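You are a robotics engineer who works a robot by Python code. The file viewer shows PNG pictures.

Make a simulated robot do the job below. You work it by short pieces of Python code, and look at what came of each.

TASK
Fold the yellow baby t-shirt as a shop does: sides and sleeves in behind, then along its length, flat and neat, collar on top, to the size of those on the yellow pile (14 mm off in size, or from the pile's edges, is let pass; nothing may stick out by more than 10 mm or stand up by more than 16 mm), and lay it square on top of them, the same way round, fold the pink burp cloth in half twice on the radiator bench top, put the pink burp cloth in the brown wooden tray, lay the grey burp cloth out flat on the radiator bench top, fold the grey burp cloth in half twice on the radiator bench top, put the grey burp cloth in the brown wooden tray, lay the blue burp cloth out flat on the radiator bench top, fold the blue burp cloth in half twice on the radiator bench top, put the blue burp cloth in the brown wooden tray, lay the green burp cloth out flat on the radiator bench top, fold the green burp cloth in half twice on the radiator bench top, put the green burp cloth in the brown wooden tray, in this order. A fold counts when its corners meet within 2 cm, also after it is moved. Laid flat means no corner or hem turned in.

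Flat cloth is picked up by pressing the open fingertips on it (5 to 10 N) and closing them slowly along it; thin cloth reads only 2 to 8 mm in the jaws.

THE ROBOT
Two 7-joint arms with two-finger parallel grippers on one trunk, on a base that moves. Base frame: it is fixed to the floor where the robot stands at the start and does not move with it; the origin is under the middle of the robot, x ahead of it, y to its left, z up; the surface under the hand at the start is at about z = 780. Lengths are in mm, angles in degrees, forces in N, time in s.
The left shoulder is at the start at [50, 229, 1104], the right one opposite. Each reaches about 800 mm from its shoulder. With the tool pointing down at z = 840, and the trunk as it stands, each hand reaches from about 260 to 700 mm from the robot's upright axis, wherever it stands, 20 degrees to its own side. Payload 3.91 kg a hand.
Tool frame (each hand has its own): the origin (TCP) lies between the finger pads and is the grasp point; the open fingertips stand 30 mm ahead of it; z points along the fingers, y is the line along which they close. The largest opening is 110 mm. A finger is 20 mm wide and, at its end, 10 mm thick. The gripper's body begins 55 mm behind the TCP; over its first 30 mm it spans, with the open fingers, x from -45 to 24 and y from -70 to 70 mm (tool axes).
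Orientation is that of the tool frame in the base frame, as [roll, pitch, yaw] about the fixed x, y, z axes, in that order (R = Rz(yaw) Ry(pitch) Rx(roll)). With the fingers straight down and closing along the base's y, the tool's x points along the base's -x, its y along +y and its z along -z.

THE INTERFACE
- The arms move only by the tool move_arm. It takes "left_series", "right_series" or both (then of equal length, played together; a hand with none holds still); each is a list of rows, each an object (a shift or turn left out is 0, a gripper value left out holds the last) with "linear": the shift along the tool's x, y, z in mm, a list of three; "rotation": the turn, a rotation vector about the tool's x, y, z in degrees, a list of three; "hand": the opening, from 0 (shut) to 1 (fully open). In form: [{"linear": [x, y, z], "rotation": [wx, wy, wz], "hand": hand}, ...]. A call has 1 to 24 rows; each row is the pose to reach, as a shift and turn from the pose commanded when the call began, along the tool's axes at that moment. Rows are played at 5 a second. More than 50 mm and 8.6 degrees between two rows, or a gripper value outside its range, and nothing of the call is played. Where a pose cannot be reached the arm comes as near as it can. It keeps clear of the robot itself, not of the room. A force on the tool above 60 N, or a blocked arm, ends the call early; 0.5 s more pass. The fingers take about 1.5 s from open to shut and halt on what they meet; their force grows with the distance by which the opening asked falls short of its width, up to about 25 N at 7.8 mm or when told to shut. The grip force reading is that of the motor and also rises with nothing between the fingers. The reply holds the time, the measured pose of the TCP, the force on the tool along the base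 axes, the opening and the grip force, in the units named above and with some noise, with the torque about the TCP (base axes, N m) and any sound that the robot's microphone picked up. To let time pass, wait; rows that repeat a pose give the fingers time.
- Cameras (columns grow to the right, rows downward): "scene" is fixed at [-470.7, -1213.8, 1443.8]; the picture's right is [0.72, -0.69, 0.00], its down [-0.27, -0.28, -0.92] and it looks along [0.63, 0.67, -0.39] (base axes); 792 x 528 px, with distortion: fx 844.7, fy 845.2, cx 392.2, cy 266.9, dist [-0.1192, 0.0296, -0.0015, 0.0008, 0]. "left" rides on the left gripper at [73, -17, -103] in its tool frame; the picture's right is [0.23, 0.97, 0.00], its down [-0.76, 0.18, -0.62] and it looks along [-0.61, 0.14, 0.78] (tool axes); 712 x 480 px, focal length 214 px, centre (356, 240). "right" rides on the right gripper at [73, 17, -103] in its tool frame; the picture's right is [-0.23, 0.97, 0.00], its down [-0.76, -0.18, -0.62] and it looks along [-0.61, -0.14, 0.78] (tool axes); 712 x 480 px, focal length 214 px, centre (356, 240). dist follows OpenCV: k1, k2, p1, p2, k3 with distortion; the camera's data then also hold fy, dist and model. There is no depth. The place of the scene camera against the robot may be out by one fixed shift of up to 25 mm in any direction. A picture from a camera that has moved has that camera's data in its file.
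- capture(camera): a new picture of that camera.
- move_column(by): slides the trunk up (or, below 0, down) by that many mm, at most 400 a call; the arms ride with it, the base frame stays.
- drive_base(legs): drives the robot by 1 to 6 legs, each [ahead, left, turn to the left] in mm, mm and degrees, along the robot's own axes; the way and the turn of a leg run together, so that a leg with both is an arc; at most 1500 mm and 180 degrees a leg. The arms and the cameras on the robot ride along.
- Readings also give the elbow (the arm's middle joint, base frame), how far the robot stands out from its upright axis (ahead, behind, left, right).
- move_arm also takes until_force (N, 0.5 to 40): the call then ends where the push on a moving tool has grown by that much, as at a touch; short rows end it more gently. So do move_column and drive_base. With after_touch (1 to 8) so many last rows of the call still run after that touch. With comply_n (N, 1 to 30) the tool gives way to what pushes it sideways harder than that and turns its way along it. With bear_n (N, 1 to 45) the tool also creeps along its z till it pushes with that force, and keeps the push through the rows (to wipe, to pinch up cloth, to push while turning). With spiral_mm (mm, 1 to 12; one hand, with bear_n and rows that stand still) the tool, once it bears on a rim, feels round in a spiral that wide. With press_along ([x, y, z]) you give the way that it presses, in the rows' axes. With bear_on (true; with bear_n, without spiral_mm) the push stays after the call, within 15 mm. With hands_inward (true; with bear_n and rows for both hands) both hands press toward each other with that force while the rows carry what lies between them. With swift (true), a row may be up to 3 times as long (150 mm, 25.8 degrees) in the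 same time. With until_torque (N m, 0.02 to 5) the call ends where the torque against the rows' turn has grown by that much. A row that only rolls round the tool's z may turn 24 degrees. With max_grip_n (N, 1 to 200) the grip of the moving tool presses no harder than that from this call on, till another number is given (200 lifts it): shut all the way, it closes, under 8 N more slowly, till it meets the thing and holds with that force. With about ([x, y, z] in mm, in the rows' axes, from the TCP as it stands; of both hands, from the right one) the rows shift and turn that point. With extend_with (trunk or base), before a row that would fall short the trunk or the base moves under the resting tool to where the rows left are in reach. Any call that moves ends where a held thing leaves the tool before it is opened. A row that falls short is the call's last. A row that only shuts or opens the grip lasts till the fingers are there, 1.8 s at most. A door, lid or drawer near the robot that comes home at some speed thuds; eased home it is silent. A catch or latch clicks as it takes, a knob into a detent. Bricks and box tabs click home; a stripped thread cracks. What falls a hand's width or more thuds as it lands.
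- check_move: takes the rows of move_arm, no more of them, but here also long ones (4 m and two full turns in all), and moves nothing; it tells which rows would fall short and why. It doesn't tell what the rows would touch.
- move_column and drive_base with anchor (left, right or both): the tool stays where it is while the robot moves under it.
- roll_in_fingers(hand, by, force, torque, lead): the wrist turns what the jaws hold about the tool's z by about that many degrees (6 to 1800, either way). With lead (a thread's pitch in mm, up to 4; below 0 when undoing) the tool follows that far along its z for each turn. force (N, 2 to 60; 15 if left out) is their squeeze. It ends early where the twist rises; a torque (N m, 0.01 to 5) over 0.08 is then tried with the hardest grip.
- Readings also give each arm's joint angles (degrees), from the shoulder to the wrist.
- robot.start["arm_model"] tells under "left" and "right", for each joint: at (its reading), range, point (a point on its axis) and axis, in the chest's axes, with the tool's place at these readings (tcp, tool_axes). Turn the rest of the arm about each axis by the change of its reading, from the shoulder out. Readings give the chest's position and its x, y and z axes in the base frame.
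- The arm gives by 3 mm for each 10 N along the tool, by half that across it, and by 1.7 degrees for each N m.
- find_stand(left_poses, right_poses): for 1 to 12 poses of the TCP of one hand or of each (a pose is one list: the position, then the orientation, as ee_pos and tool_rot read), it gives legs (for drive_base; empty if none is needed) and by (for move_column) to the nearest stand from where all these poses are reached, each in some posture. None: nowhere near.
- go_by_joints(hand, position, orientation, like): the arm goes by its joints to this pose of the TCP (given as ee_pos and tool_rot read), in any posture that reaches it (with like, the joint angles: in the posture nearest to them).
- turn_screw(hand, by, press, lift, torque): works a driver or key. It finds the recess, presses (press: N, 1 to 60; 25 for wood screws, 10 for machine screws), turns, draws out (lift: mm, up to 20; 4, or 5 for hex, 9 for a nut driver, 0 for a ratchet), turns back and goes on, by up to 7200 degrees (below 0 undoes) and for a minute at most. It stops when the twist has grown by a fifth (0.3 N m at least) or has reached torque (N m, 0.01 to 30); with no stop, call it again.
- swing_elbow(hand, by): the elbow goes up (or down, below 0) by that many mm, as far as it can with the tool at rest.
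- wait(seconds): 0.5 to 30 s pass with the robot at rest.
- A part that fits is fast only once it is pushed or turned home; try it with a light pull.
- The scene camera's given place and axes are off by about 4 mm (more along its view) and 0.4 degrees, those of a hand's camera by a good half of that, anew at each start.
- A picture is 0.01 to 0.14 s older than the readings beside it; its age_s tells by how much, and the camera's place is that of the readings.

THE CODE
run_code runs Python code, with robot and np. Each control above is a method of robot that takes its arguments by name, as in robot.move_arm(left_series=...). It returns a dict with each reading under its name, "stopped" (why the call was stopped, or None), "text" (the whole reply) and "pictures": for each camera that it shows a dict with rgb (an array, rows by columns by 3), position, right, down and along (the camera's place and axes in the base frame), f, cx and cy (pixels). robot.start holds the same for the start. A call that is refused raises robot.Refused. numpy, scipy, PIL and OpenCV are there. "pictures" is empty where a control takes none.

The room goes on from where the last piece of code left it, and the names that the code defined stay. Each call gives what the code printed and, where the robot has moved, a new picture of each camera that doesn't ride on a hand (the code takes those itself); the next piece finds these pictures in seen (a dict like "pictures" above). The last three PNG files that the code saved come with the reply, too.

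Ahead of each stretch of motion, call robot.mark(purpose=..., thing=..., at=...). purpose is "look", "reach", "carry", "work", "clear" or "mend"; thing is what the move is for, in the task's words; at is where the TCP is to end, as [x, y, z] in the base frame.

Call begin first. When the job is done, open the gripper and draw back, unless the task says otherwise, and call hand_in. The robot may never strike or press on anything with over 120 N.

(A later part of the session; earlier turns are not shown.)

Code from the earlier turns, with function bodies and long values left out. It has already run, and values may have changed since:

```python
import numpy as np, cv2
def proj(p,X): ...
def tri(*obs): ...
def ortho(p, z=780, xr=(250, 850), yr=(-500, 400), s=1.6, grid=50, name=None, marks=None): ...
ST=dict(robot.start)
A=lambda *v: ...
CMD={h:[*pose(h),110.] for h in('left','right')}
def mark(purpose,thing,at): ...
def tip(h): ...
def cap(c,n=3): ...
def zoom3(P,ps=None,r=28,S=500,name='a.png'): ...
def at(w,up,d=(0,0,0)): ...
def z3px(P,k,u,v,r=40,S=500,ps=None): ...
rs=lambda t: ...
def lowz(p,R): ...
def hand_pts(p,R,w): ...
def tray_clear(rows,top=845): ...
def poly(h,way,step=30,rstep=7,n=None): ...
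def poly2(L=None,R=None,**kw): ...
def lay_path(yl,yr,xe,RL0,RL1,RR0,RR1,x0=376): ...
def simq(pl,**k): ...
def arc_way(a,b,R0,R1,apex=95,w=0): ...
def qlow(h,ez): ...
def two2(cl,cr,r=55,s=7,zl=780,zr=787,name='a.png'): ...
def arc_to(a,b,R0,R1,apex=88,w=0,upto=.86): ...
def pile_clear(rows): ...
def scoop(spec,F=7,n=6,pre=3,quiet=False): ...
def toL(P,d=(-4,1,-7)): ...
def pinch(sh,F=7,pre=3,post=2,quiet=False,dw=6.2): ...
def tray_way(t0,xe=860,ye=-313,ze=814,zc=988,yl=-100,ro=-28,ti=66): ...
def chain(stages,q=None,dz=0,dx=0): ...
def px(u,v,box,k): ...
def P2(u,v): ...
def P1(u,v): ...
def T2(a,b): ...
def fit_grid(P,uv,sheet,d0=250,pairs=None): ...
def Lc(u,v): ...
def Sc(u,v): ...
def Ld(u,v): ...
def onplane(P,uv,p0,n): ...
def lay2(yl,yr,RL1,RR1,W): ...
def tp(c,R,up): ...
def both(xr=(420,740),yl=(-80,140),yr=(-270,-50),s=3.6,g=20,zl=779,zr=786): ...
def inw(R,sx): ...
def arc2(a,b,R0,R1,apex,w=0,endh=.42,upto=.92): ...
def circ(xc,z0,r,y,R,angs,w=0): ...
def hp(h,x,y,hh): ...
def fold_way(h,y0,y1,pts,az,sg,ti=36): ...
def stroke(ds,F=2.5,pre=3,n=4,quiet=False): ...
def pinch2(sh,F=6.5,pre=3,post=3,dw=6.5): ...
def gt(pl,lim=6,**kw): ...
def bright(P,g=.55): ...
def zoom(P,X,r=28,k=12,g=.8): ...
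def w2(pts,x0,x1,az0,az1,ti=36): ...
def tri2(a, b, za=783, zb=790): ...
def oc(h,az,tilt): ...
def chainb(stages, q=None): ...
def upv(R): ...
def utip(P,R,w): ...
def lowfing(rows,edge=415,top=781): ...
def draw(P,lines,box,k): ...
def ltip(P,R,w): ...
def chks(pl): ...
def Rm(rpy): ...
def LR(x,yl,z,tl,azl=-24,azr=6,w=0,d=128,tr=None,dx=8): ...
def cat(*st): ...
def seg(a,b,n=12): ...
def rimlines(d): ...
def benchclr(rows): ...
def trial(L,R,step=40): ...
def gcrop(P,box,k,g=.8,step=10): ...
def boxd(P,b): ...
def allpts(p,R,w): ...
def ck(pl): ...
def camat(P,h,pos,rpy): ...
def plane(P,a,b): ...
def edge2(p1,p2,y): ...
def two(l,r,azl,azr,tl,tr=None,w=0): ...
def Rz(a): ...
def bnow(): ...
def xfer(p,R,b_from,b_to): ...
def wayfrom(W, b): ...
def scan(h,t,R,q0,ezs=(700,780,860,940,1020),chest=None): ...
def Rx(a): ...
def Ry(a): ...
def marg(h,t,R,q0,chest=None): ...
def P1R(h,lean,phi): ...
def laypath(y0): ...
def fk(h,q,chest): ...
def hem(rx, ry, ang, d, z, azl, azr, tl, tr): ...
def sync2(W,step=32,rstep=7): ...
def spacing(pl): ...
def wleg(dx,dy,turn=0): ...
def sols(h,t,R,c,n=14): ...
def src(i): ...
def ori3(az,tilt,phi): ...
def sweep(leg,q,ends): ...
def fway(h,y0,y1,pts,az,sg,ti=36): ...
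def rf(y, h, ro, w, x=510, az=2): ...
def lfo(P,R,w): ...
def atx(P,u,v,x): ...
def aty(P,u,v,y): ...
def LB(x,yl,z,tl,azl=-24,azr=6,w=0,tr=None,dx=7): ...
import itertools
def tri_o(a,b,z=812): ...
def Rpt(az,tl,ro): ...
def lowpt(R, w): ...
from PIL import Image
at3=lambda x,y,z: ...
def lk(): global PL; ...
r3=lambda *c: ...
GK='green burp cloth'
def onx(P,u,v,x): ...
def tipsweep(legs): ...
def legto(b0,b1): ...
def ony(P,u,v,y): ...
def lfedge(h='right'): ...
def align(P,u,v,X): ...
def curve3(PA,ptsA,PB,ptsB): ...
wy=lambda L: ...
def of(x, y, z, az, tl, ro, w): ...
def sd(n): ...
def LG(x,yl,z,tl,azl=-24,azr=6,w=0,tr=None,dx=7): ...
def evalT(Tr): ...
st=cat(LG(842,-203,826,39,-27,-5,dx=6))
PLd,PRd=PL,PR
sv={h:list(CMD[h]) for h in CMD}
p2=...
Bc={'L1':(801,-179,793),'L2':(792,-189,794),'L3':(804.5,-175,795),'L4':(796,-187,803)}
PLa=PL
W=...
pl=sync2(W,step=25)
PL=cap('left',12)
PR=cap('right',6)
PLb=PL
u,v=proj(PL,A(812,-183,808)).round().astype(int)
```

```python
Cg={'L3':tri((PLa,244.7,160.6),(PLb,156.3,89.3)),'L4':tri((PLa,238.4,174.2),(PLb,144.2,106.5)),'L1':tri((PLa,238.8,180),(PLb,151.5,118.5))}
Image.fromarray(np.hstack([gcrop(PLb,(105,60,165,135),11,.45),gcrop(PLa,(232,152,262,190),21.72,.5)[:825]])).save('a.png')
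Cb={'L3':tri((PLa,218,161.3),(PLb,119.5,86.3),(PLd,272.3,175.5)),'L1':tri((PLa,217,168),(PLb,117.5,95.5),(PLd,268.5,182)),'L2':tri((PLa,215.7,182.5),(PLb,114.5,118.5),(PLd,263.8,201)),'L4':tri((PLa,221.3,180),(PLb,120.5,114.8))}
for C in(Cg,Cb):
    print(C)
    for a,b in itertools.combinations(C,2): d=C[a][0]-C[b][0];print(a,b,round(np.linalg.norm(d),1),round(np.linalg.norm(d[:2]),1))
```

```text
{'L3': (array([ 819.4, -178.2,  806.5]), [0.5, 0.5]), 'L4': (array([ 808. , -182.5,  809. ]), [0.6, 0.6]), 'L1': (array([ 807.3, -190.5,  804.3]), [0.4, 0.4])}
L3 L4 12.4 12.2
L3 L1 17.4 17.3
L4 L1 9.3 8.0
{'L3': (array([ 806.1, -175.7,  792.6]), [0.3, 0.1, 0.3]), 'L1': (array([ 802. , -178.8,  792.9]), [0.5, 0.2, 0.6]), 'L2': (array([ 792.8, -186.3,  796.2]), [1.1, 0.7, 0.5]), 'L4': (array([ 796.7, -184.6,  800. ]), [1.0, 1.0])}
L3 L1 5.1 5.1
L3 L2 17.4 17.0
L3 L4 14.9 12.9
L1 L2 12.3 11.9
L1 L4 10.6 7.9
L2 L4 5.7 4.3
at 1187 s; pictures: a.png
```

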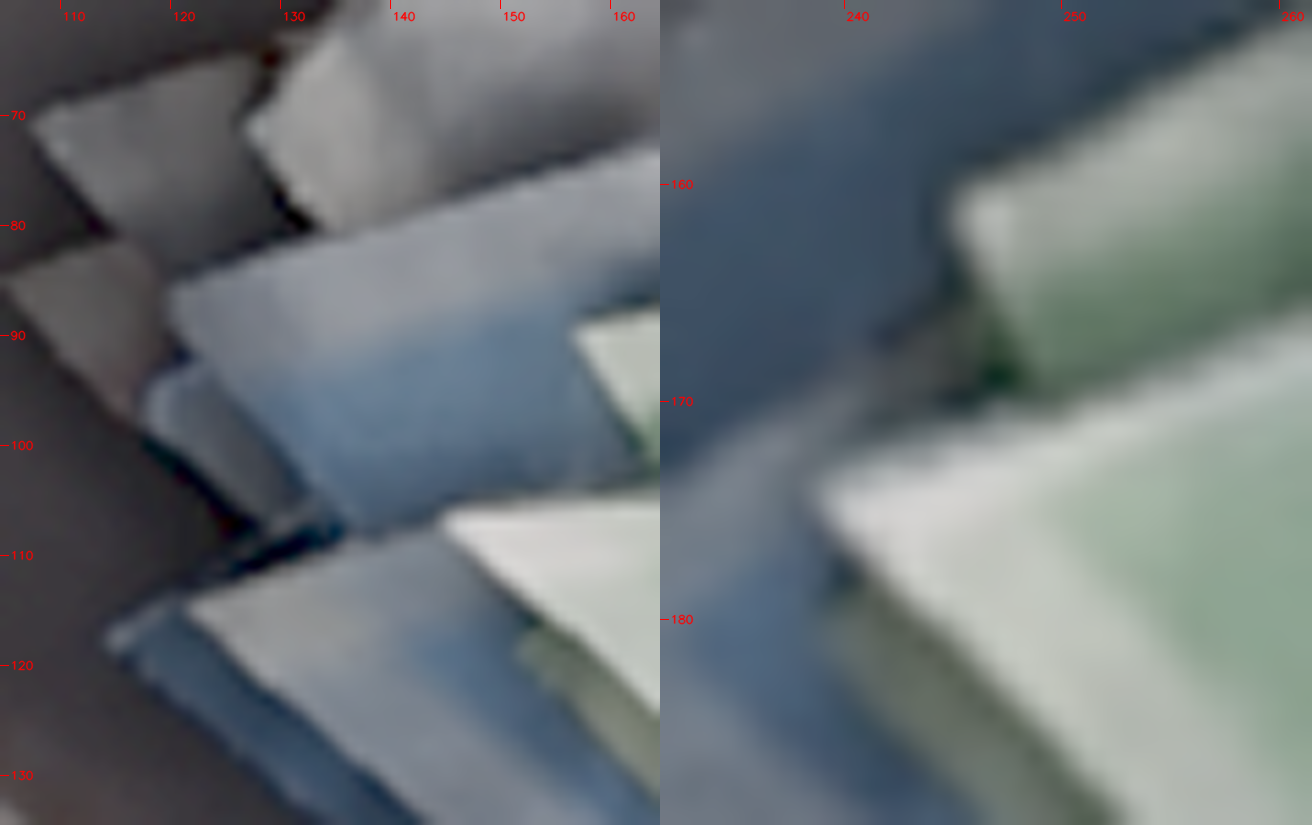

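```python
Cy={'a':tri((PLb,107.3,70.5),(PLd,265,162)),'b':tri((PLb,104,85),(PLd,260.3,171.5)),'c':tri((PLb,126.5,71),(PLd,282.5,163),(PLa,223,150))}
print(Cy)
for a,b in itertools.combinations(Cy,2): d=Cy[a][0]-Cy[b][0];print(a,b,round(np.linalg.norm(d),1))
W=dict(L=[(A(770,-170,925),oc('left',-25,57),60),(A(640,-70,915),oc('left',-26,62),85)],R=[(A(640,-336,918),oc('right',18,59),60),(A(610,-330,915),oc('right',18,62),85)])
pl=sync2(W,step=35);print(tray_clear([(p+A(4,-1,7),R,w) for p,R,w in pl['left']]),simq(pl)[0])
mark('clear',GK,pl['left'][-1][0]);gt(pl,selflim=20,lim=20)
PL=cap('left',6);PR=cap('right',6);PS=cap('scene',6)
Image.fromarray(np.hstack([bright(PL,.8)['rgb'],bright(PR,.8)['rgb']])).save('h.png')
Image.fromarray(np.hstack([zoom(PS,(860,215,830),60,6.5),zoom(PS,(870,-250,830),60,6.5)])).save('z.png')
```

```text
{'a': (array([ 807.2, -170. ,  785.2]), [0.2, 0.2]), 'b': (array([ 801.5, -175.8,  782.1]), [0.3, 0.3]), 'c': (array([ 814.5, -170.7,  793.4]), [0.4, 0.8, 0.6])}
a b 8.7
a c 11.0
b c 18.0
(np.float64(56.2), 1, [795.0, -180.0, 901.0]) {'left': (37, 'wrist', 'bar', 2), 'lefterr': 0, 'right': (58, 'cam', 'steril', 0), 'righterr': 0, 'self': (121, 'body', 'fing', 0)}
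tray (np.float64(148.2), 0, [669.0, -343.0, 939.0])
{'left': (37, 'wrist', 'bar'), 'right': (58, 'cam', 'steril'), 'self': (121, 'body', 'fing')}
  reply: ['stops so far: 3']
t 1189.5 stopped None base [118.1, -247.7, -0.4] chest [118.6, -246.7, 1022.3]
  left [616.4, -58.9, 929.0] [117.8, -0.1, 63.9] F [0.0, -0.5, -0.2] w 85.2 g 0.1 elb [302.0, 212.9, 860.9] q [34, 50, -24, 129, -135, 66, 116] err [ 0.2 -0.5 -0.1]
  right [585.1, -338.7, 928.9] [-117.9, -0.2, -71.8] F [-0.4, -1.2, 0.4] w 84.8 g 0.1 elb [392.0, -689.0, 994.9] q [82, 47, -83, 135, 28, -74, -14] err [ 0.3 -0.5 -0.2]
[(87, 'body', 'bar'), (88, 'body', 'rstrut')] (224, 'body', 'body')
at 1189 s; pictures: scene, h.png, z.png
```

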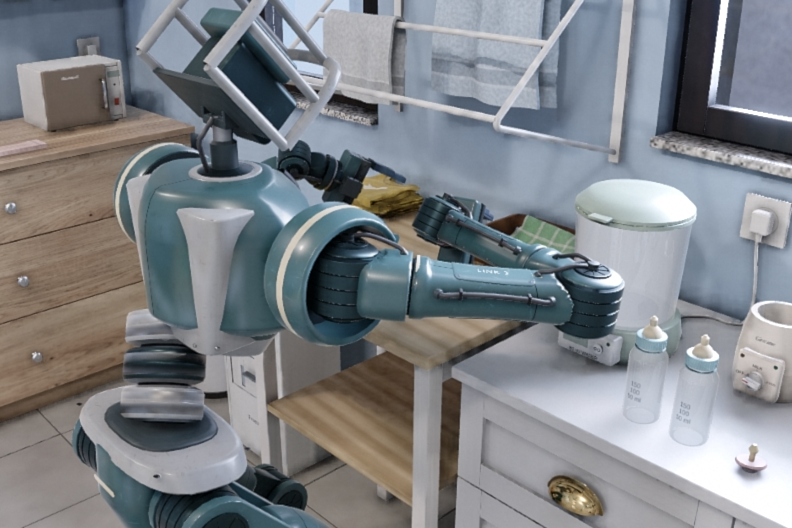

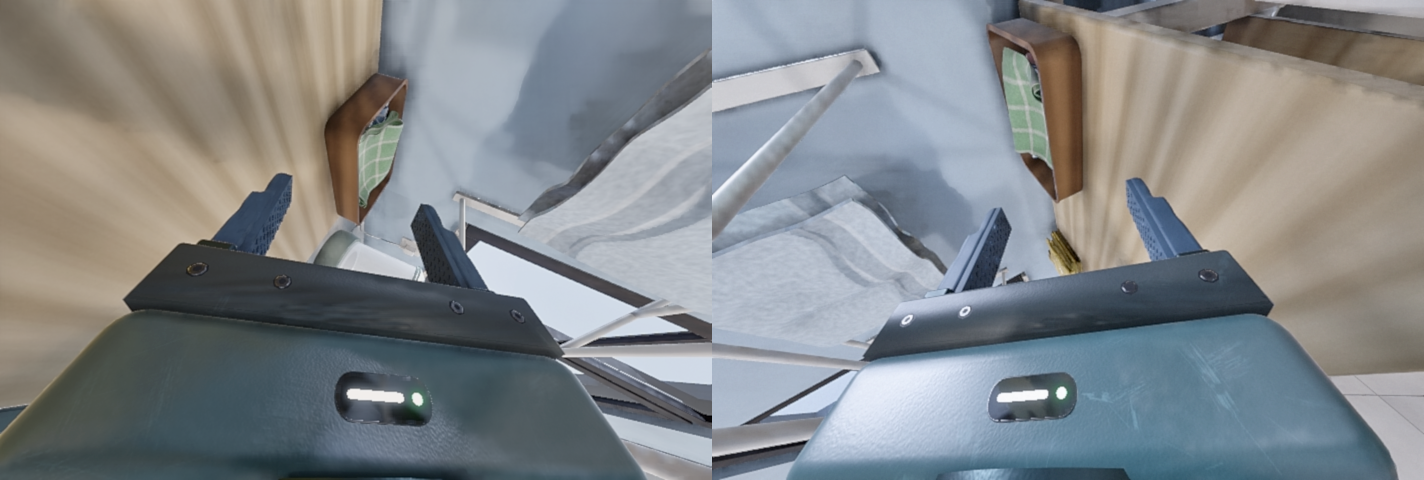

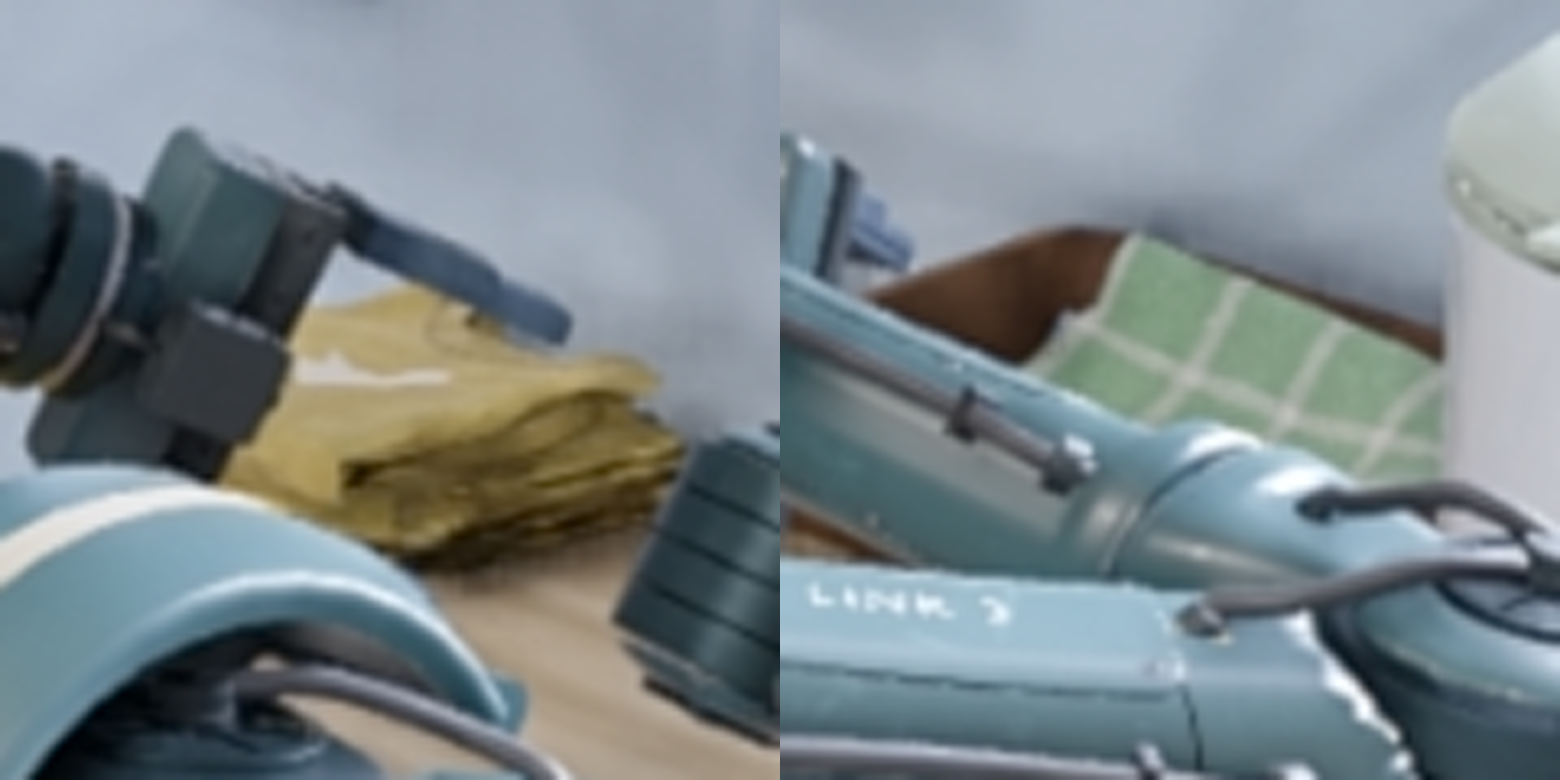

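```python
s0=robot.start['pictures']['scene']['rgb']
Image.fromarray(np.hstack([s0,PS['rgb']])).save('s.png')
print({h:(tip(h).round().tolist(),CMD[h][2],ST[h+'_ft_force']) for h in CMD})
```

```text
{'left': ([640.0, -70.0, 915.0], np.float64(85.0), [0.0, -0.5, -0.2]), 'right': ([610.0, -330.0, 915.0], np.float64(85.0), [-0.4, -1.2, 0.4])}
at 1189 s; pictures: s.png
```

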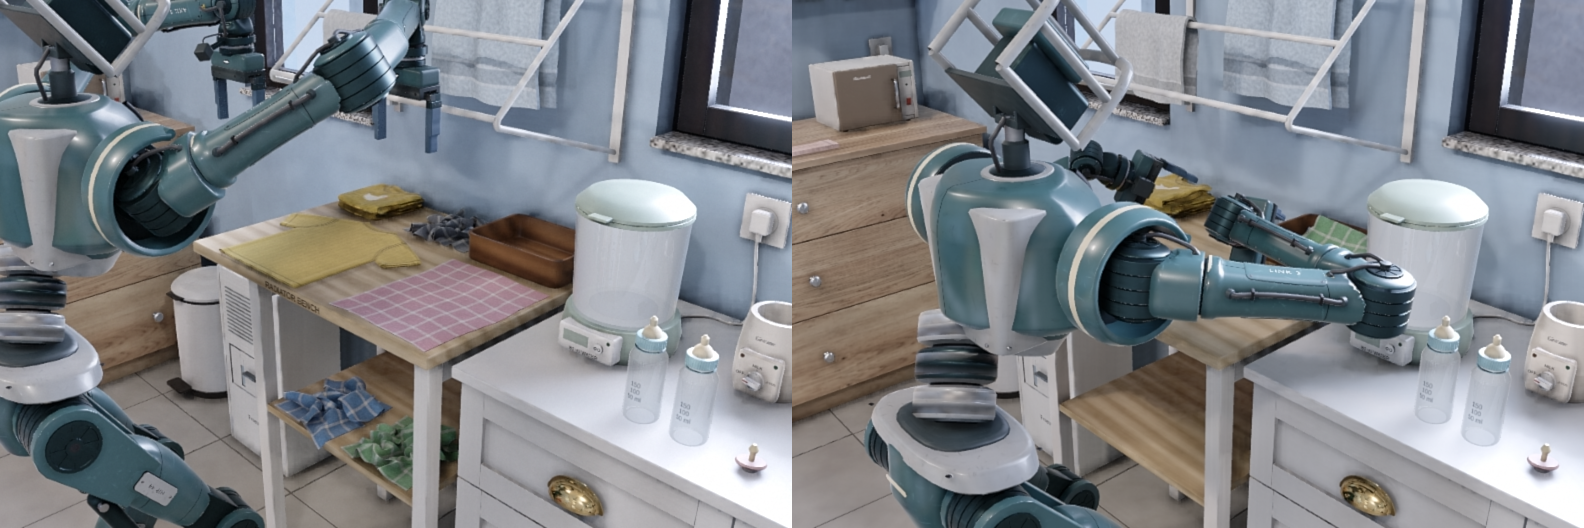

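Request:
hand_in()

```text
Handed in.
```

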